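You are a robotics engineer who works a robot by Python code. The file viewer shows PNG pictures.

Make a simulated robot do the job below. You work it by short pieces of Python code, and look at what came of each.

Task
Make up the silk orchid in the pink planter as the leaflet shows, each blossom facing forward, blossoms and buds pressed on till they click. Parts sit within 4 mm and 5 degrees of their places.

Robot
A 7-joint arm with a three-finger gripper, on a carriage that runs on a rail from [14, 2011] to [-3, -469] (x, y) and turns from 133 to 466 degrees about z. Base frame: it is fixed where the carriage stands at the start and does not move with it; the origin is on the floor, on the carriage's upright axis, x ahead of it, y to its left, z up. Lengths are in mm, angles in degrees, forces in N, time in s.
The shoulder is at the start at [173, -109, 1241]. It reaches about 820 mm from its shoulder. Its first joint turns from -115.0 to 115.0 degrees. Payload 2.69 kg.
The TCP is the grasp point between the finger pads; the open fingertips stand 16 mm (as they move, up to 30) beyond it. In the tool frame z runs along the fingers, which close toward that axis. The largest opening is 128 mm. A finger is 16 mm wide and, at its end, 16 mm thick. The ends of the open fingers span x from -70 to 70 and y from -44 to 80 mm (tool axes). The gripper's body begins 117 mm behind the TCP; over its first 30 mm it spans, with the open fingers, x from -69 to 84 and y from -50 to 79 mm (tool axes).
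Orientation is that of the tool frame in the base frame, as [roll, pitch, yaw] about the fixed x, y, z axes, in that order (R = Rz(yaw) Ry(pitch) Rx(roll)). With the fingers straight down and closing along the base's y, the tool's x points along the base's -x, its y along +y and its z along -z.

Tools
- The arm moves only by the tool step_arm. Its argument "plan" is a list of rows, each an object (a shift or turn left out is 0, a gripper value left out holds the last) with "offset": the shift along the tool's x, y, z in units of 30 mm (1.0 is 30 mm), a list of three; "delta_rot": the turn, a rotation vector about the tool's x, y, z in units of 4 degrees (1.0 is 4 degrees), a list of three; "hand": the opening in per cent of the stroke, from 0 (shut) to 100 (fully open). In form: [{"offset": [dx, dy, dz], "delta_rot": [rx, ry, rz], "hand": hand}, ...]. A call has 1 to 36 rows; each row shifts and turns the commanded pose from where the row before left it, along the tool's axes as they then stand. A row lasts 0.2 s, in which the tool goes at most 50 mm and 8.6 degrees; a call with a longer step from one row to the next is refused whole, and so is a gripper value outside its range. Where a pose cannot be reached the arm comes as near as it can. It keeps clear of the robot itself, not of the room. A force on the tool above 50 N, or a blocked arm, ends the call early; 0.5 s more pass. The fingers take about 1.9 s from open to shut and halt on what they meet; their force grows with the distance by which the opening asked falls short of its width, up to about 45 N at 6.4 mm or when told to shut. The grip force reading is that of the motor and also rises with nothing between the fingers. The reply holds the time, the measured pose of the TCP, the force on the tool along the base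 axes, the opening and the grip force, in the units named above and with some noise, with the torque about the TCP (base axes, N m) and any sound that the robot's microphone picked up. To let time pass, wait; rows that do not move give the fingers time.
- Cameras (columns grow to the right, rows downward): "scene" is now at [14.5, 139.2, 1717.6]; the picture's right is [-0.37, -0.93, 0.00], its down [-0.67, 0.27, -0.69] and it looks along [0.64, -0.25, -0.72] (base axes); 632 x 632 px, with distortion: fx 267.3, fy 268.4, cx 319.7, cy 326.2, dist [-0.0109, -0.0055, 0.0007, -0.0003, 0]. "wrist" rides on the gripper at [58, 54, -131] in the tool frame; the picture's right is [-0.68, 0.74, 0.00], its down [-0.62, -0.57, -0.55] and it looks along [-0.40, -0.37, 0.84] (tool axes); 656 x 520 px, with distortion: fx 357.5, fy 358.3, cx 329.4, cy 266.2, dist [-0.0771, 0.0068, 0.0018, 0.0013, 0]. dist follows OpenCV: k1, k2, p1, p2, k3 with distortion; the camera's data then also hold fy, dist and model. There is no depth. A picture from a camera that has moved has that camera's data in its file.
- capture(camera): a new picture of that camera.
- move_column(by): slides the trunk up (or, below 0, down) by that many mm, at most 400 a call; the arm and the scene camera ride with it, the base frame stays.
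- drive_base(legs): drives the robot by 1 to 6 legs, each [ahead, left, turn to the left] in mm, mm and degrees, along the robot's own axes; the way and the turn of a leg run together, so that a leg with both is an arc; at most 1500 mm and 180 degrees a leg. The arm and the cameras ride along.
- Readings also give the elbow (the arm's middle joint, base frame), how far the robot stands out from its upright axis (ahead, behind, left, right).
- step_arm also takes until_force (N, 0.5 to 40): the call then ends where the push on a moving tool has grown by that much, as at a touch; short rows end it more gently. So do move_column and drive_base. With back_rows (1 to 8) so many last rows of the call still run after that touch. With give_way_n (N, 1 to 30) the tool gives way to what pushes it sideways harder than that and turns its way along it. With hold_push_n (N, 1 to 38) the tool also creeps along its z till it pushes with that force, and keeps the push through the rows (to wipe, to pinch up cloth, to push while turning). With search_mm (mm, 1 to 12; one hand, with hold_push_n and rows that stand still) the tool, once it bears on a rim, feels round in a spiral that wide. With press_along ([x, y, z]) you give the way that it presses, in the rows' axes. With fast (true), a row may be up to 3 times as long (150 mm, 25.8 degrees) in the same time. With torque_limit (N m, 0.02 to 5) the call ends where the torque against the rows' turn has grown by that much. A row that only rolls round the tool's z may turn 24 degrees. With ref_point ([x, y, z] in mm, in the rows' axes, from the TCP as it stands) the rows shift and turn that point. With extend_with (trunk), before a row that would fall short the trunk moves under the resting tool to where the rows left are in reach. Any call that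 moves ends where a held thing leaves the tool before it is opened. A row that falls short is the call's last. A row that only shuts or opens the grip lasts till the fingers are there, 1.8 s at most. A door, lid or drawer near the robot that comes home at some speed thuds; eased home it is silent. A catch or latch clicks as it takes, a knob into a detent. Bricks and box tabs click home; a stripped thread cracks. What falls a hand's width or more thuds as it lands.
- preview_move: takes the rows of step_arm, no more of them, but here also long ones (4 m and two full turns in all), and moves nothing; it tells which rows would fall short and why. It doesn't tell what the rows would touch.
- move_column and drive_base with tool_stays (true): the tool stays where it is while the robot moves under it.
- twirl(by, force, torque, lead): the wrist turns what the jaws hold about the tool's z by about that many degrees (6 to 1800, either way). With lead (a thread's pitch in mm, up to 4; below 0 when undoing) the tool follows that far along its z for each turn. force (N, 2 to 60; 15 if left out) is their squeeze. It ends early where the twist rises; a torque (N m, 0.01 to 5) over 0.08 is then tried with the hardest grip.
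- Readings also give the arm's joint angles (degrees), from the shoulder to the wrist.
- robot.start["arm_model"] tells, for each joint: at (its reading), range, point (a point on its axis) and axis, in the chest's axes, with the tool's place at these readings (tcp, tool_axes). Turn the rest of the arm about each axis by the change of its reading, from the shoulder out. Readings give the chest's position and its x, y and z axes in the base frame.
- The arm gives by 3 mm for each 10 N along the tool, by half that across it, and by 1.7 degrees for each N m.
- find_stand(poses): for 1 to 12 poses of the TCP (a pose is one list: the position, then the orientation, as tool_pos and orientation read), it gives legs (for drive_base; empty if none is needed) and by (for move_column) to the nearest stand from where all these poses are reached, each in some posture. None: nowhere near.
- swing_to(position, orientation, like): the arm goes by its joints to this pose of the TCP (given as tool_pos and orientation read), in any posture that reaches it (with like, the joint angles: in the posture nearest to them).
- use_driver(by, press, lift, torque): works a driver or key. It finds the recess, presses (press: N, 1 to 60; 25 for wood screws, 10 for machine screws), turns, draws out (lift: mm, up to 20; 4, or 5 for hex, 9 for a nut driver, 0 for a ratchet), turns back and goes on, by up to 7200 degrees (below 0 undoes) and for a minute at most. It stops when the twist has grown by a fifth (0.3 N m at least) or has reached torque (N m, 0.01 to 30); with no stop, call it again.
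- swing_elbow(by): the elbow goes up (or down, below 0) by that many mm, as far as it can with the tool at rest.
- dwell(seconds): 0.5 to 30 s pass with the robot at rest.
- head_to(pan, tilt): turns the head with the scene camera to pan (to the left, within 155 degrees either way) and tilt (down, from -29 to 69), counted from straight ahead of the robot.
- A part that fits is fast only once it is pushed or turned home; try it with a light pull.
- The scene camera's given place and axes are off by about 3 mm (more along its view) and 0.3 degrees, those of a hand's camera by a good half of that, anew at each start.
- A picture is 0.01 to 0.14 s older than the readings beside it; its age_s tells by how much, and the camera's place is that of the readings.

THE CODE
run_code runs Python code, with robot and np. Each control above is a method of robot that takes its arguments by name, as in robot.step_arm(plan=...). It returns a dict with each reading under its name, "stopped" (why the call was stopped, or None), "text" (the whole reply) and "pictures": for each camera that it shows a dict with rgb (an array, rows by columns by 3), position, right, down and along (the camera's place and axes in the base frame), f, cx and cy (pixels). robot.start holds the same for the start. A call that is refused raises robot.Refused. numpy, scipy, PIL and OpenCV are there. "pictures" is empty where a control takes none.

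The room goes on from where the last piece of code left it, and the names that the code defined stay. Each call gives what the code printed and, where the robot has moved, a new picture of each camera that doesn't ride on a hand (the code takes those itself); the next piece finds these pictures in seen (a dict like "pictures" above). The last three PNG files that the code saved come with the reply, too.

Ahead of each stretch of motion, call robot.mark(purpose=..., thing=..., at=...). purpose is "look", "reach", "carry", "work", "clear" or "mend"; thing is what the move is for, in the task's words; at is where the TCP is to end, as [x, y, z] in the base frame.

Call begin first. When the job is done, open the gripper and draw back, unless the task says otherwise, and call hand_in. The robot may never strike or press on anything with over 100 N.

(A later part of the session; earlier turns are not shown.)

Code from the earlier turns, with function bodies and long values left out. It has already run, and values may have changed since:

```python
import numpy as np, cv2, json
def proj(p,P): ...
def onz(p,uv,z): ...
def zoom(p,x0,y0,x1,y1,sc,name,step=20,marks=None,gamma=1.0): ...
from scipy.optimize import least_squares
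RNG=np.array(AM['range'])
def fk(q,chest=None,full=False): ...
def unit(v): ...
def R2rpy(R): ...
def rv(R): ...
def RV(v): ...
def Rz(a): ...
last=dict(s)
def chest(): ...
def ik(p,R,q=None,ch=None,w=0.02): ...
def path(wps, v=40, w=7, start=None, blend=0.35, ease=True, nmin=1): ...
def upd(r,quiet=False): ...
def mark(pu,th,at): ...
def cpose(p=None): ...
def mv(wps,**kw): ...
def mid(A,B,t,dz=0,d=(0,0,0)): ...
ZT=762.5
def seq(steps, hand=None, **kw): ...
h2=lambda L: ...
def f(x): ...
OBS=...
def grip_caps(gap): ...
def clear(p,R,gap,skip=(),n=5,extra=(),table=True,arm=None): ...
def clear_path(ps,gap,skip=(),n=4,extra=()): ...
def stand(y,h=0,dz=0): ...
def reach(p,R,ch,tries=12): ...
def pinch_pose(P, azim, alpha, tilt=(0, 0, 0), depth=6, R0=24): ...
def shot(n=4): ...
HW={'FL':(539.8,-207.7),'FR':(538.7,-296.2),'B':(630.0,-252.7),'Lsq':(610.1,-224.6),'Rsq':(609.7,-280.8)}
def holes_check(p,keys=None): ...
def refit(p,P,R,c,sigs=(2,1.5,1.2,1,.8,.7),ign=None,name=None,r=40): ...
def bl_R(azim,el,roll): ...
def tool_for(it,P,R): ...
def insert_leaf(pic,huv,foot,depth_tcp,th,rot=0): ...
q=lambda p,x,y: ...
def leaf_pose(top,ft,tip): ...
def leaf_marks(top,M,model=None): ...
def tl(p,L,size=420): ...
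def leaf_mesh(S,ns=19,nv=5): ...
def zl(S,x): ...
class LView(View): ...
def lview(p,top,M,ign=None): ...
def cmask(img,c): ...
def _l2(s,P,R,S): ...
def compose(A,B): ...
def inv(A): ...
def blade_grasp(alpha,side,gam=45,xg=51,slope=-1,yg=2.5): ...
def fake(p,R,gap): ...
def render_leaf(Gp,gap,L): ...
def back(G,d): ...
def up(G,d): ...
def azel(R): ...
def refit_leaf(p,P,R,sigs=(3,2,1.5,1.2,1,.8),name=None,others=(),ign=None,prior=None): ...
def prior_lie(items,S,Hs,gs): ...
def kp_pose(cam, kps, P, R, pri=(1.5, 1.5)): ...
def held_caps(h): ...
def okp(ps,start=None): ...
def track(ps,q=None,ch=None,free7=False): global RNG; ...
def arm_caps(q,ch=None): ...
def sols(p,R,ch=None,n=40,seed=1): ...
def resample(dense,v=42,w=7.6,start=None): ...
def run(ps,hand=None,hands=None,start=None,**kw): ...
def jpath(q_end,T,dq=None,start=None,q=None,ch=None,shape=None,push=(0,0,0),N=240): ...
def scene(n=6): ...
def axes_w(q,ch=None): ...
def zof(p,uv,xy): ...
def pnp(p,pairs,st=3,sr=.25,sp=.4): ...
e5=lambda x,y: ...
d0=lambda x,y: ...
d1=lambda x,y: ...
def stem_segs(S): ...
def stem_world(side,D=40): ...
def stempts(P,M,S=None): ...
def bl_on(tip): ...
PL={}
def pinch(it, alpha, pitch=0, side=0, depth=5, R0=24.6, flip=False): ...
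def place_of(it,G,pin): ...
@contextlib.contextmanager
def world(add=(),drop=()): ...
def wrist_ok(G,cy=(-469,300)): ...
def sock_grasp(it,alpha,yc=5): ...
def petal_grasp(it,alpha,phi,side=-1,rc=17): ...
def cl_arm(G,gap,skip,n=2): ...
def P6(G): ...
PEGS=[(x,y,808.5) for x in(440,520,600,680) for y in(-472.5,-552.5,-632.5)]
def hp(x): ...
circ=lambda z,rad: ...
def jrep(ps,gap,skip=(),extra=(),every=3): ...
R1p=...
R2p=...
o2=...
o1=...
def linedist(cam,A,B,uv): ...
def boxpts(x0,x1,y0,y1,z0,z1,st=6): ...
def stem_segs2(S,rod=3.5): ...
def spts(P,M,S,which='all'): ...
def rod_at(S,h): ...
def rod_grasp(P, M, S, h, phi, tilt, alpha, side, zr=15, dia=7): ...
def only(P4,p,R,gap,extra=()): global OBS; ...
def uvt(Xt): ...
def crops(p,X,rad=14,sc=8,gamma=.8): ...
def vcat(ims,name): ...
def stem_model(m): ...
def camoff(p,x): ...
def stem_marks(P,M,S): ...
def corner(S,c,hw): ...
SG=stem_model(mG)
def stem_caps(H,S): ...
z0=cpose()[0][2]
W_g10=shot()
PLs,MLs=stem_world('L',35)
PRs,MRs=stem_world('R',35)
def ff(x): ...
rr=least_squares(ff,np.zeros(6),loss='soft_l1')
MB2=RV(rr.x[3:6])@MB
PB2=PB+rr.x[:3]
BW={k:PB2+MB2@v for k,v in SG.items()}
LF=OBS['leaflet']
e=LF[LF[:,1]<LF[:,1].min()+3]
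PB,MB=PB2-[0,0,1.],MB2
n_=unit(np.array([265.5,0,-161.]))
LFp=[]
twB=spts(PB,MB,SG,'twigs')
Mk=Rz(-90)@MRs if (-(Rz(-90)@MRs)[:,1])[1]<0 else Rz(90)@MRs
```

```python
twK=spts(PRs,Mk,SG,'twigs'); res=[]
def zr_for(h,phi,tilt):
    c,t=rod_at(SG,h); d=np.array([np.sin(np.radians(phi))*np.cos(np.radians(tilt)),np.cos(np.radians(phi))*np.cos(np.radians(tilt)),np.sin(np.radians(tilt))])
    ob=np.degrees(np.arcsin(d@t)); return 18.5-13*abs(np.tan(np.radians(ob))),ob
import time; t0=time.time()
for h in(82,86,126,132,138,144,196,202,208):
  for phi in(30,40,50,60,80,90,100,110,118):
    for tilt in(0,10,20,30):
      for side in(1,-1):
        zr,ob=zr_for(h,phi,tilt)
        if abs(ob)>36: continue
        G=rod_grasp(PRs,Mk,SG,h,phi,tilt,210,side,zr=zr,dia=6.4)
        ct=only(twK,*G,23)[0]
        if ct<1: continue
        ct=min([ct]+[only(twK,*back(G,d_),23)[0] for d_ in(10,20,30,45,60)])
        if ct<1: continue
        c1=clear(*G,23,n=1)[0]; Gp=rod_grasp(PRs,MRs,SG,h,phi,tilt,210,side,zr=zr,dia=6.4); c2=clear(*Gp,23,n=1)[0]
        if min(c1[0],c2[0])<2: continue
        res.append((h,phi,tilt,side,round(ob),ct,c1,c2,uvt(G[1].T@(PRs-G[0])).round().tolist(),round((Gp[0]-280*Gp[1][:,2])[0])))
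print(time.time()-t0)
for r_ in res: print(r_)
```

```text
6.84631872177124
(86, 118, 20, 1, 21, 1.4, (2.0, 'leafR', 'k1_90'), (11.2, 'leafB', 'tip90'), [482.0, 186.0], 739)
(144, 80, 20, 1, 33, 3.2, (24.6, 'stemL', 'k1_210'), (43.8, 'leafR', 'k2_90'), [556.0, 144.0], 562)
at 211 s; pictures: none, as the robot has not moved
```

```python
res=[]
for h in(136,139,142,145,148):
  for phi in(60,70,80,90,100,110,118):
    for tilt in(8,12,16,20,24):
        zr,ob=zr_for(h,phi,tilt); G=rod_grasp(PRs,Mk,SG,h,phi,tilt,210,1,zr=zr,dia=6.4)
        ct=min([only(twK,*back(G,d_),22) for d_ in(0,10,20,30,45,60)]); ct2=only(twK,*G,12)[0]
        if ct[0]>0: res.append((ct[0],ct[2],ct2,h,phi,tilt,round(ob),round(zr,1)))
for r_ in sorted(res,reverse=True)[:24]: print(r_)
res=[]
for h in(196,200,204,208,212):
  for phi in(40,55,70,85,100,115):
    for tilt in(0,10,20):
      for side in(1,-1):
        zr,ob=zr_for(h,phi,tilt); G=rod_grasp(PRs,Mk,SG,h,phi,tilt,210,side,zr=zr,dia=6.4)
        ct=min([only(twK,*back(G,d_),22) for d_ in(0,15,30,45,60)])
        if ct[0]>0: res.append((ct[0],ct[2],h,phi,tilt,side,round(ob),uvt(G[1].T@(PRs-G[0])).round().tolist()))
for r_ in sorted(res,reverse=True)[:8]: print(r_)
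```

```text
(3.7, 'k1_330', 1.5, 142, 80, 24, 37, np.float64(8.6))
(3.5, 'k1_330', 0.2, 148, 90, 24, 38, np.float64(8.5))
(3.3, 'k1_330', 1.1, 145, 80, 24, 37, np.float64(8.6))
(3.3, 'k1_330', 0.3, 148, 90, 20, 34, np.float64(9.8))
(3.2, 'mid210', 1.0, 139, 80, 24, 37, np.float64(8.6))
(3.0, 'k1_210', 1.2, 145, 90, 24, 38, np.float64(8.5))
(2.9, 'tip210', -0.2, 148, 80, 16, 29, np.float64(11.2))
(2.9, 'mid210', 1.4, 142, 80, 20, 33, np.float64(10.0))
(2.9, 'k1_330', 1.3, 145, 80, 20, 33, np.float64(9.9))
(2.8, 'tip210', -0.3, 148, 80, 20, 33, np.float64(9.9))
(2.8, 'mid210', 1.6, 145, 80, 16, 29, np.float64(11.2))
(2.8, 'mid210', -0.1, 148, 80, 12, 25, np.float64(12.3))
(2.6, 'tip210', -0.5, 148, 80, 24, 37, np.float64(8.6))
(2.6, 'k1_90', 1.8, 145, 70, 12, 25, np.float64(12.5))
(2.4, 'tip210', -0.4, 148, 70, 8, 21, np.float64(13.6))
(2.4, 'k1_90', 1.5, 145, 70, 16, 29, np.float64(11.4))
(2.3, 'tip210', -0.6, 148, 70, 12, 25, np.float64(12.5))
(2.2, 'mid90', -0.4, 145, 70, 8, 21, np.float64(13.6))
(2.1, 'tip210', -0.7, 148, 70, 16, 29, np.float64(11.4))
(2.1, 'k2_330', -0.2, 145, 70, 20, 33, np.float64(10.2))
(2.1, 'k1_90', 1.3, 142, 70, 16, 29, np.float64(11.4))
(2.0, 'mid90', -2.2, 142, 70, 8, 21, np.float64(13.6))
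(1.9, 'mid90', -0.2, 142, 70, 12, 25, np.float64(12.5))
(1.8, 'k1_90', 0.6, 142, 70, 20, 33, np.float64(10.2))
(2.1, 'mid90', 212, 70, 20, 1, 31, [615.0, 109.0])
(1.9, 'mid210', 212, 70, 10, 1, 21, [673.0, 117.0])
(1.8, 'mid210', 204, 70, 10, 1, 21, [664.0, 120.0])
(1.7, 'mid210', 208, 70, 10, 1, 21, [668.0, 118.0])
(1.5, 'mid90', 208, 70, 20, 1, 31, [612.0, 111.0])
(1.4, 'mid210', 212, 70, 0, 1, 11, [737.0, 130.0])
(1.3, 'mid90', 204, 70, 20, 1, 31, [609.0, 112.0])
(0.4, 'tip210', 196, 70, 0, 1, 11, [714.0, 136.0])
at 211 s; pictures: none, as the robot has not moved
```

```python
res=[]
for h in(138,141,144,212,215,218,221,224):
  for phi in(75,85,95,105,115):
    for tilt in(12,18,24):
        zr,ob=zr_for(h,phi,tilt); G=rod_grasp(PRs,Mk,SG,h,phi,tilt,210,1,zr=zr,dia=6.4)
        ct=min([only(twK,*back(G,d_),22) for d_ in(0,10,20,30,45,60)]); ct2=only(twK,*G,12)
        if min(ct[0],ct2[0])>1: res.append((min(ct[0],ct2[0]+.5),ct[0],ct[2],ct2[0],ct2[2],h,phi,tilt,round(ob),round(zr,1),uvt(G[1].T@(PRs-G[0])).round().tolist()))
for r_ in sorted(res,reverse=True)[:20]: print(r_)
res=[]
for h in(262,275,290,302):
  for phi in(85,100,115):
    for tilt in(15,25,32):
      for side in(1,-1):
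        zr,ob=zr_for(h,phi,tilt); G=rod_grasp(PRs,Mk,SG,h,phi,tilt,210,side,zr=zr,dia=6.4)
        ct=min([only(twK,*back(G,d_),22) for d_ in(0,15,30,45,60)])
        if ct[0]>3: res.append((ct[0],ct[2],h,phi,tilt,side,round(ob),uvt(G[1].T@(PRs-G[0])).round().tolist()))
for r_ in sorted(res,reverse=True)[:10]: print(r_)
```

```text
(2.4, 3.1, 'k1_330', 1.9, 'tip330', 144, 75, 18, 31, np.float64(10.7), [563.0, 142.0])
(2.1, 3.1, 'k1_330', 1.6, 'k1_330', 221, 75, 12, 25, np.float64(12.3), [669.0, 111.0])
(2.0, 3.4, 'k1_330', 1.5, 'k1_330', 144, 85, 24, 37, np.float64(8.5), [541.0, 146.0])
(1.9, 3.5, 'k1_330', 1.4, 'tip330', 218, 85, 24, 37, np.float64(8.8), [594.0, 113.0])
(1.9, 3.3, 'k1_330', 1.4, 'k1_330', 144, 75, 24, 37, np.float64(8.7), [542.0, 138.0])
(1.8, 3.4, 'k1_330', 1.3, 'tip330', 141, 75, 24, 37, np.float64(8.7), [539.0, 140.0])
(1.8, 3.0, 'mid210', 1.3, 'tip330', 141, 85, 24, 37, np.float64(8.6), [538.0, 148.0])
(1.7, 2.9, 'k1_210', 1.2, 'k1_330', 221, 95, 24, 38, np.float64(8.4), [596.0, 119.0])
(1.7, 2.1, 'mid210', 1.2, 'k1_330', 218, 85, 18, 31, np.float64(10.7), [628.0, 116.0])
(1.7, 1.7, 'k1_210', 1.3, 'tip210', 224, 105, 24, 38, np.float64(8.2), [597.0, 128.0])
(1.6, 2.5, 'k1_330', 1.1, 'tip330', 212, 75, 24, 36, np.float64(9.2), [592.0, 110.0])
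(1.6, 1.6, 'mid210', 1.8, 'mid210', 144, 85, 18, 31, np.float64(10.5), [563.0, 150.0])
(1.4, 1.4, 'k1_210', 1.3, 'tip210', 224, 115, 24, 37, np.float64(8.5), [598.0, 136.0])
(13.2, 'k1_210', 302, 85, 32, 1, 37, [587.0, 90.0])
(11.0, 'k1_210', 302, 85, 25, 1, 30, [633.0, 91.0])
(8.1, 'k1_210', 302, 100, 32, 1, 37, [588.0, 86.0])
(7.4, 'k1_210', 302, 85, 15, 1, 20, [706.0, 95.0])
(6.1, 'k1_210', 302, 100, 25, 1, 30, [634.0, 86.0])
(6.0, 'k1_210', 302, 115, 32, 1, 37, [593.0, 81.0])
(5.4, 'k1_210', 290, 85, 32, 1, 37, [581.0, 93.0])
(4.9, 'k1_210', 302, 115, 25, 1, 30, [640.0, 81.0])
at 211 s; pictures: none, as the robot has not moved
```

```python
def twig_pts(P,M,S):
    X=spts(P,M,S,'twigs'); Rr=spts(P,M,S,'rod'); d=np.linalg.norm(X[:,None,:3]-Rr[None,:,:3],axis=2).min(1); return X[d>4.5]
twB=twig_pts(PB,MB,SG); res=[]
for h in(130,134,138,142,196,200,204,208):
  for phi in(145,152,159,166):
    for tilt in(0,6,12,18):
        zr,ob=zr_for(h,phi,tilt); zr+=2
        G=rod_grasp(PB,MB,SG,h,phi,tilt,210,1,zr=zr,dia=6.4); w_=G[0]-280*G[1][:,2]; rad=np.hypot(w_[0]+3,min(w_[1]+469,0))
        if rad>735: continue
        ft=uvt(G[1].T@(PB-G[0]))
        if ft[0]>640: continue
        ct=only(twB,*G,22); c1=clear(*G,22,n=2)
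        res.append((min(ct[0],c1[0][0]),h,phi,tilt,round(zr,1),round(rad),ct[0],ct[2],c1,ft.round().tolist()))
for r_ in sorted(res,reverse=True)[:14]: print(r_)
```

```text
(2.8, 130, 152, 6, np.float64(17.7), 652, 6.0, 'tip210', [(2.8, 'm4', 'tip90'), (3.3, 'table', 'tip210')], [576.0, 212.0])
(2.7, 134, 145, 0, np.float64(18.8), 608, 5.0, 'tip330', [(2.7, 'table', 'tip210'), (3.1, 'm4', 'tip90')], [600.0, 217.0])
(2.6, 130, 152, 0, np.float64(19.1), 632, 6.2, 'tip210', [(2.6, 'm4', 'tip90'), (4.3, 'table', 'tip210')], [592.0, 222.0])
(2.5, 130, 145, 0, np.float64(18.8), 607, 6.3, 'tip210', [(2.5, 'table', 'tip210'), (4.1, 'm4', 'tip90')], [593.0, 219.0])
(2.4, 130, 152, 12, np.float64(16.3), 672, 5.7, 'tip210', [(2.4, 'table', 'tip210'), (2.8, 'm4', 'tip90')], [559.0, 204.0])
(2.0, 138, 145, 0, np.float64(18.8), 610, 3.7, 'tip330', [(2.0, 'm4', 'tip90'), (2.8, 'table', 'tip210')], [607.0, 215.0])
(2.0, 134, 152, 12, np.float64(16.3), 674, 4.2, 'tip330', [(2.0, 'm4', 'tip90'), (2.6, 'table', 'tip210')], [565.0, 202.0])
(1.9, 138, 145, 6, np.float64(17.4), 630, 3.6, 'tip330', [(1.9, 'table', 'tip210'), (2.2, 'm4', 'tip90')], [589.0, 205.0])
(1.8, 134, 152, 6, np.float64(17.7), 654, 4.3, 'tip330', [(1.8, 'm4', 'tip90'), (3.5, 'table', 'tip210')], [583.0, 210.0])
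(1.8, 134, 145, 6, np.float64(17.4), 628, 4.9, 'tip330', [(1.8, 'table', 'tip210'), (3.2, 'm4', 'tip90')], [583.0, 208.0])
(1.7, 134, 152, 18, np.float64(14.8), 695, 3.9, 'tip330', [(1.7, 'table', 'tip210'), (2.1, 'm4', 'tip90')], [547.0, 196.0])
(1.7, 134, 152, 0, np.float64(19.1), 634, 4.3, 'tip330', [(1.7, 'm4', 'tip90'), (4.4, 'table', 'tip210')], [600.0, 220.0])
(1.7, 130, 159, 12, np.float64(16.7), 699, 5.0, 'tip210', [(1.7, 'm4', 'tip90'), (4.3, 'table', 'tip210')], [559.0, 206.0])
(1.7, 130, 145, 6, np.float64(17.4), 627, 6.4, 'tip210', [(1.7, 'table', 'tip210'), (4.1, 'm4', 'tip90')], [576.0, 210.0])
at 211 s; pictures: none, as the robot has not moved
```

```python
from scipy.spatial import cKDTree
from scipy.optimize import minimize
GBp=(130,151,7,210,1); zrB=17.3
GB=rod_grasp(PB,MB,SG,*GBp,zr=zrB,dia=6.4); HB0=compose(inv(GB),(PB,MB))
SP_=spts(np.zeros(3),np.eye(3),SG); X0=np.array([804,-264.5,790.]); chord=unit(BW['j5']-BW['j1']); chord[2]=0; chord=unit(chord); side_=np.cross(chord,[0,0,1.])
TREES={k:(cKDTree(v[:,:3]),v[:,3]) for k,v in OBS.items()}
def stem_clear(P,M,keys):
    X=SP_[:,:3]@M.T+P; out={}
    for k in keys:
        d,i=TREES[k][0].query(X); out[k]=(d-TREES[k][1][i]-SP_[:,3]).min()
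    out['table']=(X[:,2]-SP_[:,3]).min()-ZT; return out
keys=['leaflet','y2','m4','pegs','block','pegboard','m3','y1']
print({k:round(v,1) for k,v in stem_clear(PB,MB,keys).items()})
def disp(x):   # pitch (foot up), roll (outer twigs up), yaw, shift
    R=Rz(x[2])@RV(-side_*x[0])@RV(chord*x[1]); return X0+R@(PB-X0)+x[3:6],R@MB
print(disp([10,0,0,0,0,0])[0]-PB, (disp([0,10,0,0,0,0])[1]@SG['t3']+disp([0,10,0,0,0,0])[0])-BW['t3'])
def reach_m(G):
    w=G[0]-280*G[1][:,2]; return 518-np.hypot(np.hypot(w[0]-60,w[1]+466)-157,w[2]-995)
base=stem_clear(PB,MB,keys)
def prof(x,n=6):
    W=[np.zeros(6),x[:6],x[6:12],x[12:18]]; out=[]
    for j,(a,b) in enumerate(zip(W,W[1:])):
        for t in np.arange(1,n+1)/n:
            S_=disp(a+(b-a)*t); out.append((j+t,stem_clear(*S_,keys),reach_m(compose(S_,inv(HB0))),S_))
    return out
def cost(x):
    c=0
    for s_,cl,rm,S_ in prof(x):
        for k,v in cl.items(): c+=max(0,min(9,base[k]+s_*7)-v)**2*(2 if k=='leaflet' else 1)
        c+=max(0,-rm)**2
    tip=S_[0]+S_[1]@SG['tip']; c+=max(0,tip[1]+282)**2
    return c+.002*(x**2).sum()
x0=np.array([7,5,0,2,-2,2, 16,8,0,6,-12,4, 18,5,0,5,-55,12.])
t0=time.time(); ro=minimize(cost,x0,method='Powell',options=dict(maxfev=2500,xtol=.3,ftol=.01)); print(ro.fun,cost(x0),time.time()-t0); XE=ro.x; print(XE.reshape(3,6).round(1))
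for s_,cl,rm,S_ in prof(XE,3): print(round(s_,1),{k:round(float(v),1) for k,v in cl.items() if v<15},round(rm))
```

```text
{'leaflet': np.float64(2.7), 'y2': np.float64(5.2), 'm4': np.float64(11.9), 'pegs': np.float64(7.4), 'block': np.float64(15.8), 'pegboard': np.float64(-0.5), 'm3': np.float64(46.4), 'y1': np.float64(39.7), 'table': np.float64(0.1)}
[ 1.1   2.7  52.25] [-2.45  1.    6.67]
14.208711002417722 1989.6361905777824 39.04380965232849
[[ 14.    4.9   2.2   5.4 -13.1   7.2]
 [ 12.3   6.2   1.8   3.  -11.1   2.7]
 [ 14.4   1.9  -4.3  -0.  -45.8  41.6]]
0.3 {'leaflet': 4.8, 'y2': 6.3, 'block': 13.6, 'table': 8.0} 44
0.7 {'leaflet': 7.2, 'y2': 12.9, 'block': 11.3, 'table': 14.0} 22
1.0 {'leaflet': 9.8, 'block': 8.9} 0
1.3 {'leaflet': 9.6, 'block': 10.0} 1
1.7 {'leaflet': 9.3, 'block': 11.2} 1
2.0 {'leaflet': 9.0, 'block': 12.5, 'table': 13.6} 2
2.3 {'leaflet': 9.2} 7
2.7 {'leaflet': 12.3, 'block': 11.5} 11
3.0 {} 14
at 211 s; pictures: none, as the robot has not moved
```

```python
XE=np.array([[12.5,5,2,4,-11,5],[14,2,-3,0,-48,40.]])
PK=rod_grasp(PRs,Mk,SG,*GBp,zr=zrB,dia=6.4); G2p=(143,80,21,210,1); zr2=zr_for(143,80,21)[0]
G2=rod_grasp(PRs,Mk,SG,*G2p,zr=zr2,dia=6.4); P2=rod_grasp(PRs,MRs,SG,*G2p,zr=zr2,dia=6.4)
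print('now',last['joint angles'])
for nm,G in[('GB',GB),('PK',PK),('G2',G2),('backG2',back(G2,70)),('P2',P2)]:
    S=sols(*G,n=30); print(nm,G[0].round(),azel(G[1]),(G[0]-280*G[1][:,2]).round())
    for sg in(1,-1):
        T_=S[S[:,5]*sg>0]
        if len(T_): print('    ',np.round(T_[np.argmin(np.abs(T_[:,0])+np.abs(T_[:,1]))]))
C=cpose(); A1=back(C,65); T=back(GB,75)
print(rv(T[1]@C[1].T))
ps=path([A1,mid(A1,T,.5,dz=55),T],start=C,blend=.45); jrep(ps,26,('stemL',)); print(clear_path(ps[3:],26))
print(okp(ps+path([GB]+[compose(disp(x),inv(HB0)) for x in XE],start=T,v=30),C))
```

```text
now [-16.3, 30.4, 31.9, 131.2, -56.7, -85.0, -84.1]
GB [ 730. -417.  801.] (np.float64(130.5), np.float64(63.4)) [ 649. -322. 1051.]
     [  -4.  -11.   52.   77.  -49.   54. -158.]
     [-12.  -0.  51.  78. 159. -52.  48.]
PK [ 598. -297.  948.] (np.float64(-119.7), np.float64(7.0)) [ 460. -539.  982.]
     [  9.   5.  40. 139.  77.  99.  19.]
     [ -6.  28.  40. 136. -51. -99. -98.]
G2 [ 590. -282.  961.] (np.float64(169.3), np.float64(21.0)) [ 333. -234. 1062.]
     [ -20.  -33.   18.  147. -130.   75.   27.]
     [ -58.   33.   18.  147.   60.  -67. -109.]
backG2 [ 526. -270.  986.] (np.float64(169.3), np.float64(21.0)) [ 269. -222. 1087.]
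     [  17.  -94.   22.  126. -104.   85.    5.]
     [ -82.   58.   11.  147.   60.  -61. -116.]
P2 [ 611. -300.  961.] (np.float64(-100.7), np.float64(21.0)) [ 563. -557. 1062.]
     [ 11.   1.  35. 110.  52.  87.  75.]
     [-24.  48.  40.  98. -83. -99. -46.]
[-81.86  21.01 -21.85]
16 [(31.8, 'leafR', 'k1_210', 11), (35.0, 'y2', 'tip210', 15), (50.9, 'planter', 'k1_210', 13)]
   [[595, -255, 963], [593, -308, 975], [623, -329, 974], [653, -351, 953], [683, -373, 909], [708, -391, 868]]
  track end [ -63.   63.   77.    2. -164. -104.   29.   13.] maxerr 12.7 max dq [37. 41. 24. 42. 13. 23. 12.]
   would fall short: row 16 (row 16: joint 4, 5 at its end (1 is at the shoulder); short by 12.0 mm and 5.0 degrees; another posture of the arm reaches the last pose; with extend_with the robot looks for a place from which the rows are in reach)
[(31.8, 'leafR', 'k1_210', 8), (35.0, 'y2', 'tip210', 12), (44.2, 'stemL', 'wrist', 12), (50.9, 'planter', 'k1_210', 10)]
(False, 'would fall short: row 16, 19, 23 (row 16: joint 4, 5 at its end (1 is at the shoulder); short by 12.0 mm and 5.0 degrees; another posture of the arm reaches the last pose; with extend_with the robot looks for a place from which the rows are in reach)')
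at 211 s; pictures: scene
```

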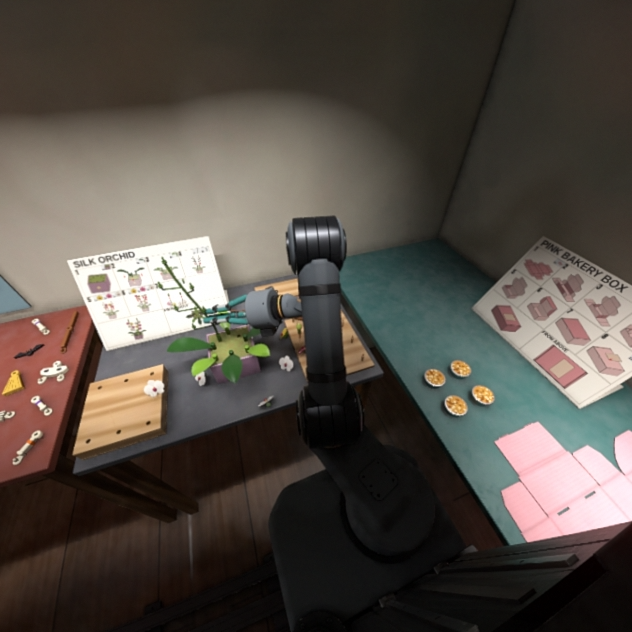

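```python
def arm_clear(qs,ch=None,skip=(),n=2):
    best={}
    for i,q_ in enumerate(qs):
        p,R=fk(q_[:7],ch or chest())
        old=globals()['grip_caps']; globals()['grip_caps']=lambda g:[]
        try: res_=clear(p,R,30,skip=skip,n=6,arm=arm_caps(q_[:7],ch),table=True)
        finally: globals()['grip_caps']=old
        for c,k,nm in res_:
            if k not in best or c<best[k][0]: best[k]=(c,k,nm,i)
    return sorted(best.values())[:n]
A1=(back(C,65)[0]+[0,0,10],C[1]); qa=track([A1])[-1][:7]
for d_ in(75,110):
    T=back(GB,d_); qb,e=ik(*T,[-8,-8,45,82,-49,54,-158]); qs=[qa+(qb-qa)*t for t in np.linspace(0,1,13)]; dd=[fk(q_,chest()) for q_ in qs]
    print(np.round(qb),e,np.round([d[0] for d in dd[::2]]).astype(int).tolist()); print(clear_path(dd,26),arm_clear(qs))
ex=path([GB]+[compose(disp(x),inv(HB0)) for x in XE],start=T,v=20); tr=track(ex,qb); print(np.round(tr[[3,-4,-1]]),arm_clear(tr),clear_path(ex,22,n=5))
```

```text
[  -9.   -8.   42.   79.  -48.   62. -164.] 0.005099578314222798 [[575, -295, 985], [665, -331, 935], [733, -372, 904], [773, -407, 888], [781, -426, 879], [759, -422, 873], [708, -391, 868]]
[(35.0, 'y2', 'tip210', 12), (35.6, 'leafR', 'k2_210', 3), (37.5, 'm4', 'tip210', 10), (38.0, 'block', 'tip210', 9)] [(44.2, 'stemL', 'j6', 12), (93.9, 'leafR', 'j6', 5)]
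[ -11.   -8.   38.   78.  -48.   68. -167.] 0.007508450135198377 [[575, -295, 985], [667, -332, 938], [736, -374, 913], [776, -409, 904], [782, -426, 902], [754, -417, 901], [698, -379, 899]]
[(39.3, 'leafR', 'k2_210', 2), (39.6, 'leafB', 'tip210', 2), (41.7, 'stemL', 'tip330', 0), (54.8, 'planter', 'k1_210', 12)] [(44.0, 'stemL', 'j6', 12), (102.3, 'leafR', 'j6', 4)]
[[  -8.   -8.   45.   79.  -48.   58. -162.    0.]
 [  -5.  -13.   55.   62.  -58.   76. -172.   15.]
 [  -4.  -12.   50.   65.  -62.   81. -172.   13.]] [(44.0, 'stemL', 'j6', 0), (68.8, 'leafR', 'j6', 5)] [(4.4, 'm4', 'tip330', 6), (11.3, 'table', 'tip210', 5), (13.3, 'y2', 'k1_210', 5), (23.0, 'block', 'tip330', 7), (26.3, 'pegboard', 'tip210', 6)]
at 211 s; pictures: none, as the robot has not moved
```

```python
def bestq7(G,ch):
    global RNG
    old=RNG.copy(); RNG=RNG.copy(); RNG[6]=[-300,300]
    try:
        out=[ik(*G,[q1,-15-q1,52,70,-55,65,-165],ch,w=.002) for q1 in(-25,-10,5,20)]
    finally: RNG=old
    return [(round(q_[0]),round(q_[6]),round(e)) for q_,e in out]
for dz in(-290,-245,-170,-100):
    ch=(chest()[0]+[0,0,dz+245],chest()[1]); print(dz)
    for G in[GB]+[compose(disp(x),inv(HB0)) for x in XE]: print('   ',bestq7(G,ch))
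ch=chest()
for x in([12.5,0,2,4,-11,5],[12.5,5,-5,4,-11,5],[12.5,5,8,4,-11,5],[6,5,2,4,-11,5],[12.5,10,2,4,-11,5]): print(x,bestq7(compose(disp(x),inv(HB0)),ch))
for gp in[(130,151,0),(130,145,0),(130,155,0),(130,151,12)]: print(gp,bestq7(rod_grasp(PB,MB,SG,*gp,210,1),ch))
```

```text
-290
    [(-21, -170, 0), (-8, -166, 0), (4, -165, 0), (14, -166, 0)]
    [(-17, -200, 0), (-13, -200, 0), (-10, -199, 0), (-7, -200, 0)]
    [(-18, -195, 0), (-12, -194, 0), (-7, -194, 0), (-2, -194, 0)]
-245
    [(-22, -163, 0), (-8, -159, 0), (5, -158, 0), (16, -159, 0)]
    [(-18, -191, 0), (-13, -190, 0), (-7, -190, 0), (-3, -190, 0)]
    [(-19, -186, 0), (-12, -184, 0), (-4, -184, 0), (1, -185, 0)]
-170
    [(-24, -153, 0), (-8, -147, 0), (7, -148, 0), (17, -151, 0)]
    [(-19, -181, 0), (-12, -179, 0), (-6, -179, 0), (-1, -180, 0)]
    [(-20, -174, 0), (-11, -172, 0), (-2, -172, 0), (5, -173, 0)]
-100
    [(-25, -145, 0), (-8, -139, 0), (7, -141, 0), (16, -145, 0)]
    [(-18, -176, 0), (-12, -175, 0), (-7, -174, 0), (-3, -175, 0)]
    [(-20, -166, 0), (-11, -164, 0), (-2, -164, 0), (5, -166, 0)]
[12.5, 0, 2, 4, -11, 5] [(-21, -178, 0), (-12, -176, 0), (-4, -176, 0), (3, -177, 0)]
[12.5, 5, -5, 4, -11, 5] [(-19, -188, 0), (-14, -187, 0), (-9, -187, 0), (-6, -187, 0)]
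[12.5, 5, 8, 4, -11, 5] [(-17, -195, 0), (-11, -193, 0), (-6, -193, 0), (-2, -194, 0)]
[6, 5, 2, 4, -11, 5] [(-18, -183, 0), (-9, -181, 0), (-1, -180, 0), (6, -181, 0)]
[12.5, 10, 2, 4, -11, 5] [(-13, -210, 3), (-13, -210, 3), (-13, -210, 3), (-13, -210, 3)]
(130, 151, 0) [(-22, -160, 0), (-5, -152, 0), (11, -151, 0), (24, -153, 0)]
(130, 145, 0) [(-32, -141, 0), (-4, -130, 0), (16, -134, 0), (28, -139, 0)]
(130, 155, 0) [(-18, -171, 0), (-4, -165, 0), (10, -163, 0), (22, -163, 0)]
(130, 151, 12) [(-22, -167, 0), (-10, -164, 0), (1, -163, 0), (9, -165, 0)]
at 211 s; pictures: none, as the robot has not moved
```

```python
GBp=(132,146.5,2,210,1); zrB=18.2
GB=rod_grasp(PB,MB,SG,*GBp,zr=zrB,dia=6.4); HB0=compose(inv(GB),(PB,MB)); PK=rod_grasp(PRs,Mk,SG,*GBp,zr=zrB,dia=6.4)
print(clear(*GB,22,n=3),only(twB,*GB,22),clear(*PK,24,n=3),[clear(*back(GB,d_),22,n=1) for d_ in(10,20,40)],[only(twB,*back(GB,d_),22) for d_ in(10,20,40)])
XE=np.array([[12.5,3,2,4,-11,5],[14,1,-3,0,-48,40.]])
for a,b in zip([np.zeros(6),XE[0]],XE):
    for t in(.25,.5,.75,1): print({k:round(float(v),1) for k,v in stem_clear(*disp(a+(b-a)*t),keys).items() if v<15})
T=back(GB,80); qb,e=ik(*T,[-8,-8,45,82,-35,54,-140]); qs=[qa+(qb-qa)*t for t in np.linspace(0,1,13)]; dd=[fk(q_,chest()) for q_ in qs]
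print(np.round(qb),e,np.round([d[0] for d in dd[::2]]).astype(int).tolist()); print(clear_path(dd,26),arm_clear(qs))
ex=path([GB]+[compose(disp(x),inv(HB0)) for x in XE],start=T,v=20); tr=track(ex,qb); print(np.round(tr[[3,-4,-1]]),arm_clear(tr))
A0=back(C,40); ps=path([A1],start=C,v=30)+resample(jpath(qb,T,start=A1,q=qa,push=(0,0,10)),start=A1); jrep(ps,26,('stemL',)); print(okp(ps+ex,C))
```

```text
[(2.5, 'table', 'tip210'), (3.1, 'm4', 'tip90'), (14.4, 'y2', 'k1_210')] (5.8, 'x', 'tip330') [(12.3, 'leafR', 'prox90'), (40.9, 'stemL', 'tip210'), (43.2, 'leafFR', 'palm')] [[(11.1, 'table', 'tip210')], [(15.6, 'y2', 'k1_210')], [(18.7, 'y2', 'tip210')]] [(7.5, 'x', 'tip330'), (13.1, 'x', 'tip210'), (28.0, 'x', 'tip210')]
{'leaflet': 4.0, 'y2': 5.0, 'm4': 14.3, 'pegs': 14.1, 'block': 14.4, 'table': 5.8}
{'leaflet': 5.4, 'y2': 7.3, 'pegs': 15.0, 'block': 13.0, 'table': 9.5}
{'leaflet': 7.0, 'y2': 11.3, 'block': 11.5, 'table': 13.3}
{'leaflet': 8.2, 'block': 9.8}
{'leaflet': 9.1, 'block': 13.3}
{'leaflet': 11.3, 'block': 13.0}
{'leaflet': 13.7, 'block': 10.9}
{'block': 14.5}
[  -8.  -12.   35.   95.  -54.   48. -147.] 0.006847683484745727 [[575, -295, 985], [645, -317, 937], [699, -345, 903], [734, -372, 882], [746, -391, 872], [733, -398, 869], [697, -390, 870]]
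[(25.6, 'leafR', 'prox210', 12), (26.4, 'leafB', 'tip210', 3), (32.8, 'y2', 'tip210', 11), (39.5, 'planter', 'k1_210', 4)] [(41.4, 'stemL', 'j6', 12), (86.1, 'leafR', 'j6', 7)]
[[  -6.  -10.   45.   91.  -57.   41. -141.    0.]
 [  -9.   -7.   51.   71.  -58.   65. -166.    0.]
 [  -9.   -6.   46.   74.  -61.   70. -166.    0.]] [(42.0, 'stemL', 'j6', 0), (53.1, 'leafR', 'j6', 3)]
17 [(25.6, 'leafR', 'prox210', 16), (30.3, 'leafB', 'tip210', 7), (37.0, 'y2', 'tip210', 15)]
   [[598, -248, 962], [575, -295, 985], [650, -319, 941], [717, -357, 902], [746, -391, 882], [710, -394, 873]]
  track end [ -79.   83.   77.    2. -164.  -95.   22.   18.] maxerr 18.4 max dq [57. 61. 37. 78. 57. 50. 53.]
   every row is in reach
(True, 'every row is in reach')
at 211 s; pictures: scene
```

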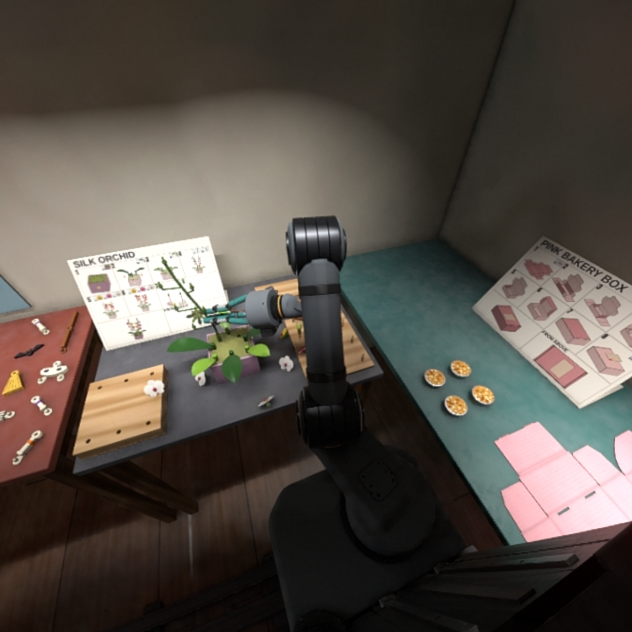

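```python
A1=(back(C,70)[0]+[0,-15,30],C[1]); qa=track([A1])[-1][:7]
T=back(GB,120); qb,e=ik(*T,[-8,-12,30,98,-54,52,-150]); qs=[qa+(qb-qa)*t for t in np.linspace(0,1,17)]; dd=[fk(q_,chest()) for q_ in qs]
cl=clear_path(dd,26); print(np.round(qb),cl,arm_clear(qs))
mark('clear','green stem',A1[0]); seq([{'g':26}],quiet=True)
r=mv([back(cpose(),35),A1],v=22); W_g11=shot(); S_g11=scene()
zoom(S_g11,140,240,270,385,8,'c.png',step=10,gamma=.8,marks=proj(S_g11,stem_marks(PLs,MLs,SG)))
zoom(W_g11,0,0,656,520,2,'a.png',step=20,gamma=.8,marks=proj(W_g11,stem_marks(PLs,MLs,SG)))
```

```text
[  -9.  -12.   30.   95.  -52.   54. -151.] [(31.8, 'leafR', 'k1_210', 16), (41.4, 'stemL', 'wrist', 16), (51.7, 'planter', 'k1_210', 16), (58.8, 'leafB', 'tip210', 4)] [(41.4, 'stemL', 'j6', 16), (118.7, 'leafR', 'j6', 9)]
t 213.3 pos [572.2, -311.3, 1004.8] ori [-108.8, -34.9, -15.6] F [0.5, 0.9, -0.2] T [0.01, 0.0, 0.0] gap 25.9 gf 0.1 
 q [-6.3, 31.9, 20.1, 134.6, -68.2, -89.6, -73.9] chest [-0.5, -466.0, 1016.1]  
  >> joints allow a turn about the tool's z of: [250.0, -100.0]
 err [-0.67  2.74 -1.13] [-0.27  0.03 -0.12]
 cam-err [ 0.55  2.54 -1.05] [-0.39 -0.15 -0.06]
at 213 s; pictures: scene, c.png, a.png
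```

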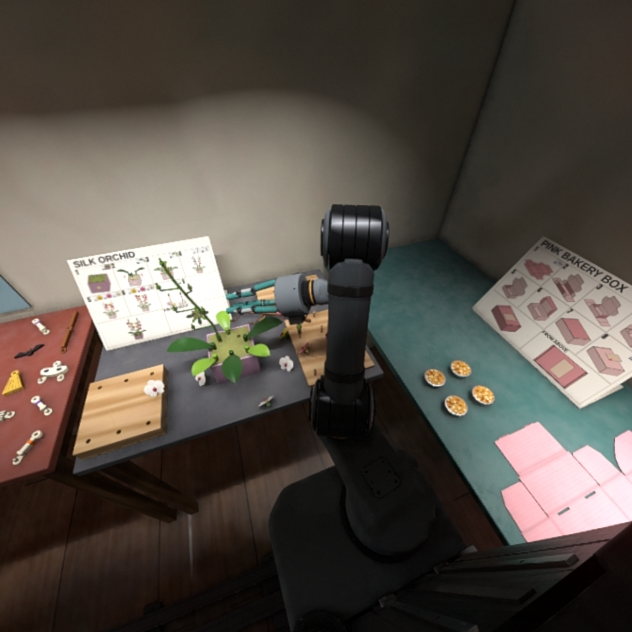

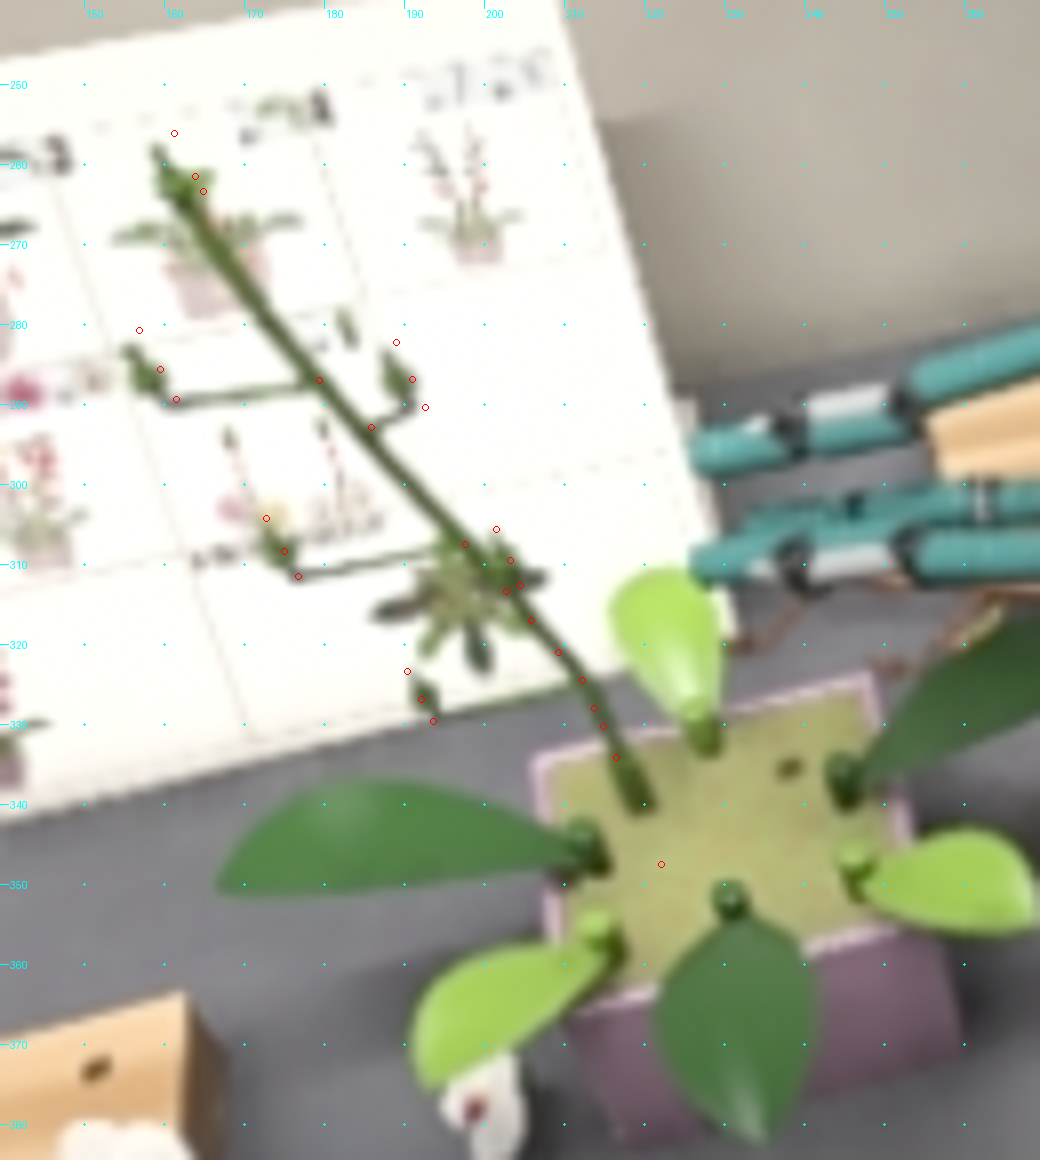

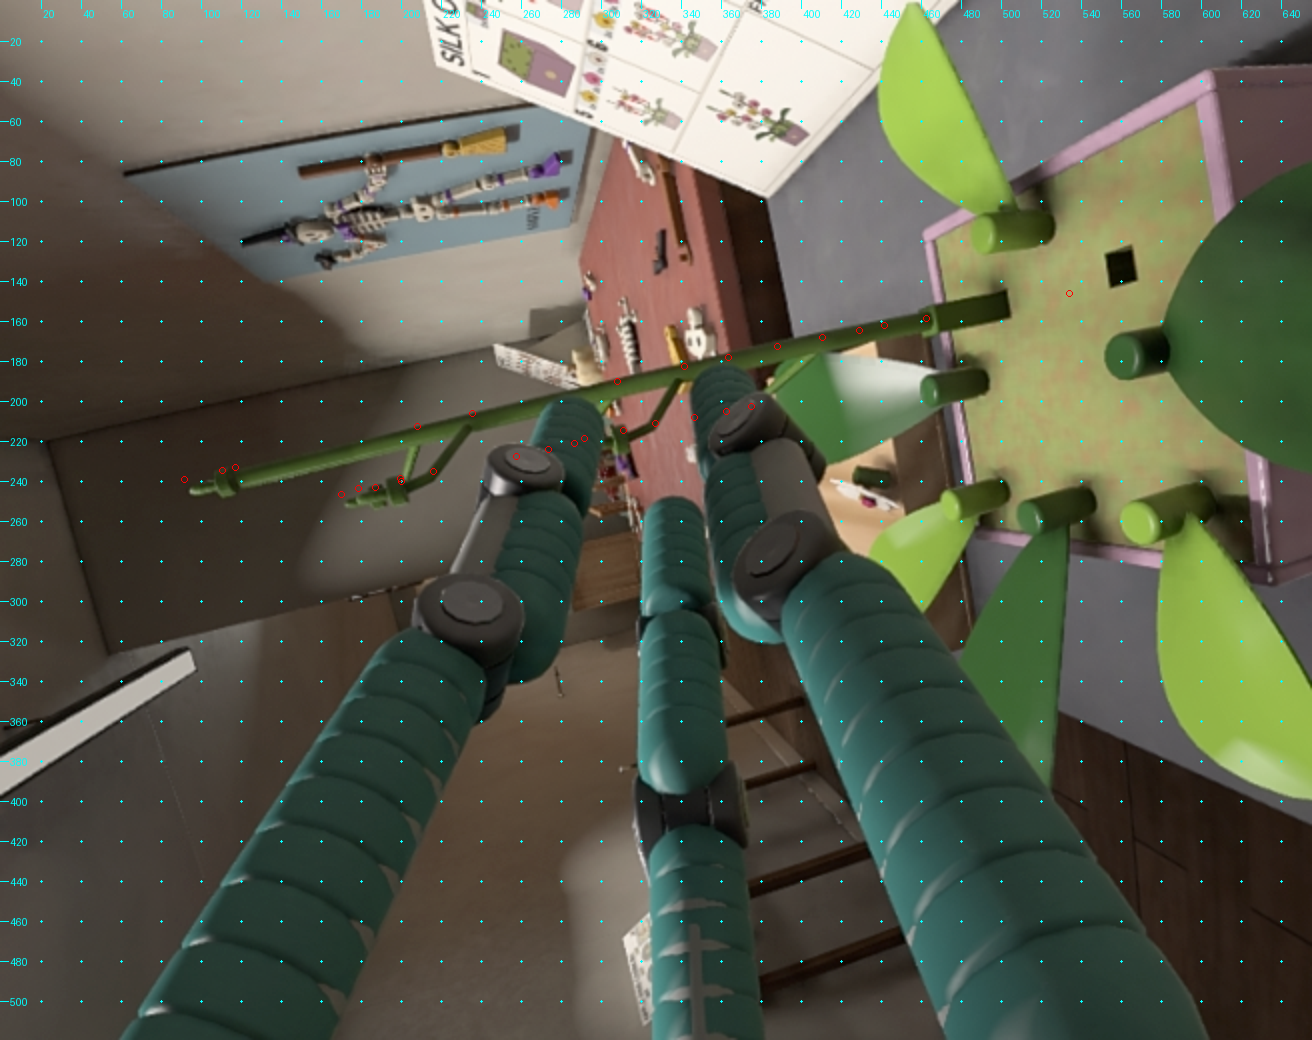

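```python
qa=np.array(last['joint angles']); qs=[qa+(qb-qa)*t for t in np.linspace(0,1,17)]; cl=clear_path([fk(q_,chest()) for q_ in qs],26); print(cl)
mark('reach','brown stem',GB[0])
r=upd(robot.swing_to(position=[float(x) for x in T[0]],orientation=[float(x) for x in R2rpy(T[1])],like=[float(x) for x in qb]))
W_b0=shot()
zoom(W_b0,0,0,656,520,2,'a.png',step=20,gamma=.8,marks=proj(W_b0,np.r_[stem_marks(PB,MB,SG),PEGS]))
```

```text
[(32.1, 'leafR', 'k1_210', 16), (41.1, 'stemL', 'wrist', 16), (51.5, 'planter', 'k1_210', 16), (55.7, 'leafB', 'tip210', 4)]
t 216.8 pos [682.0, -377.4, 905.7] ori [158.7, -22.1, 8.2] F [0.1, -0.3, 0.2] T [-0.01, 0.0, -0.02] gap 25.9 gf 0.1 
 q [-8.8, -12.2, 29.9, 94.1, -51.6, 53.9, -152.0] chest [-0.7, -466.1, 1015.9]
at 217 s; pictures: scene, a.png
```

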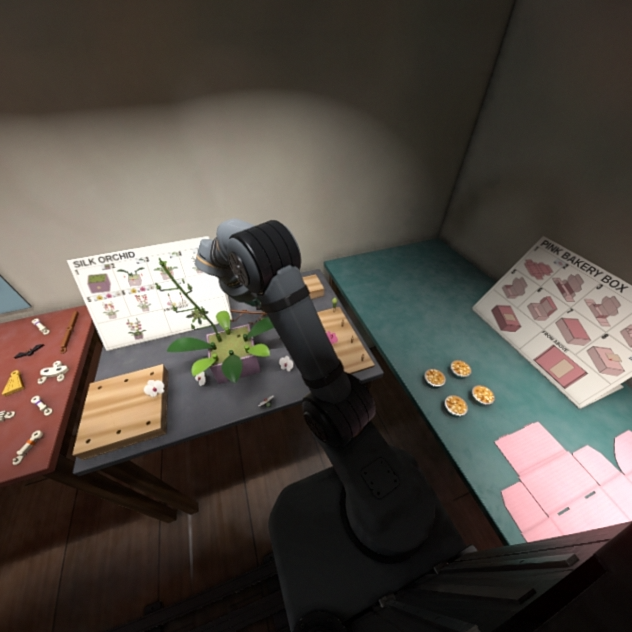

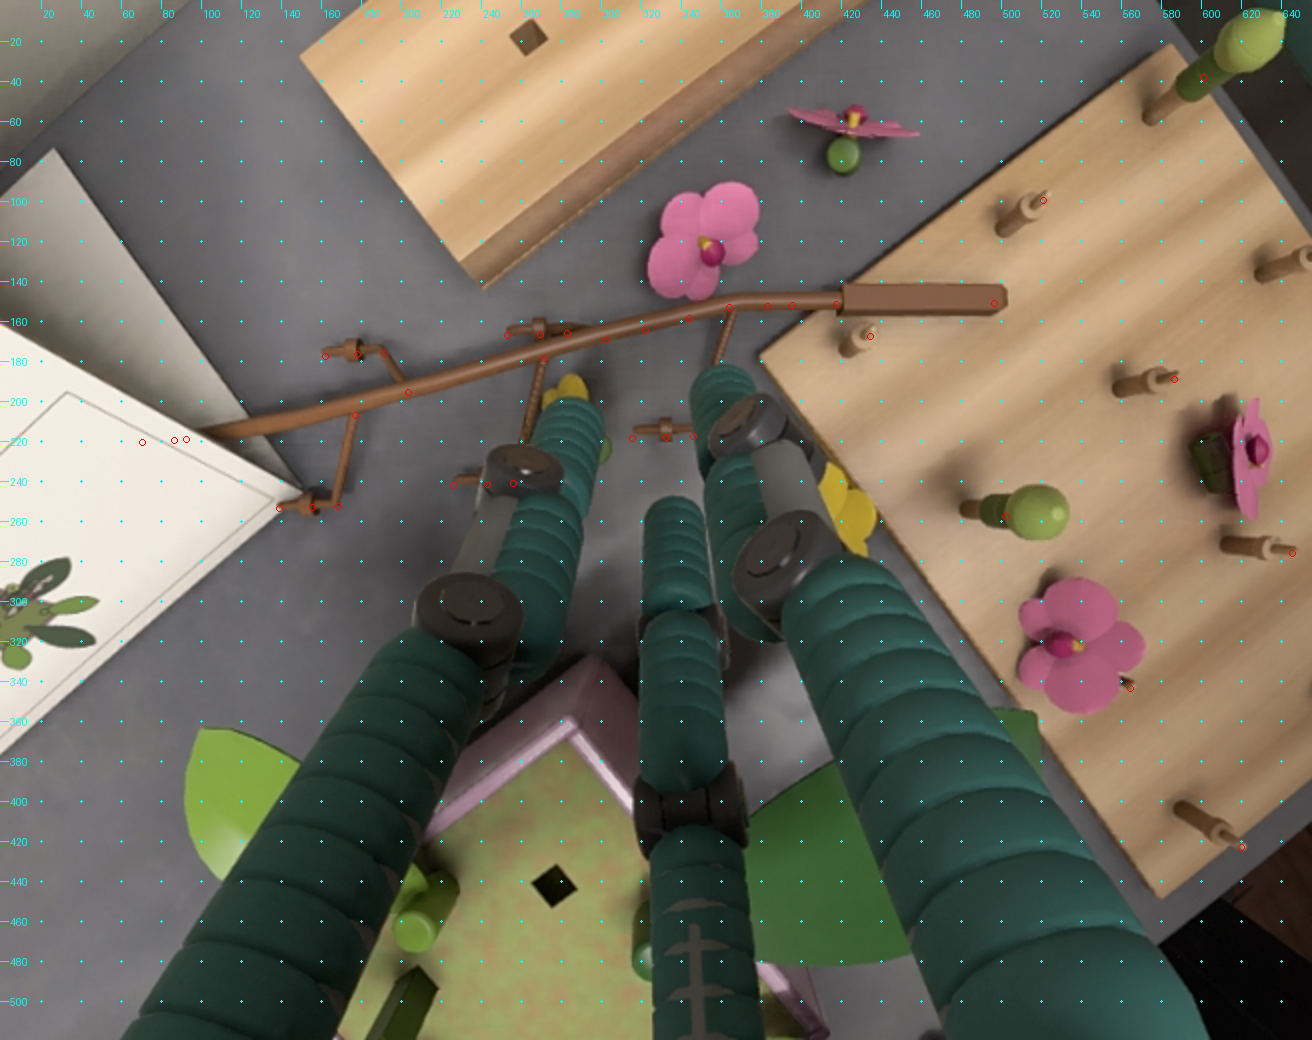

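```python
vcat([zoom(W_b0,130,150,290,265,8,None,step=10,gamma=.8)],'a.png')
vcat([zoom(W_b0,300,130,460,225,8,None,step=10,gamma=.8),zoom(W_b0,440,85,600,165,8,None,step=10,gamma=.8)],'b.png')
X=np.array([(839,-442.5,803),(789,-372.5,803),(889,-372.5,803),[*HW['Rsq'],850.3],(440,-472.5,808.5),(600,-552.5,808.5)]); crops(W_b0,X,sc=7).save('c.png')
```

```text
[[263.2, 23.7], [229.0, 136.5], [148.4, 34.1], [274.4, 441.1], [620.1, 423.1], [586.8, 189.5]]
at 217 s; pictures: a.png, b.png, c.png
```

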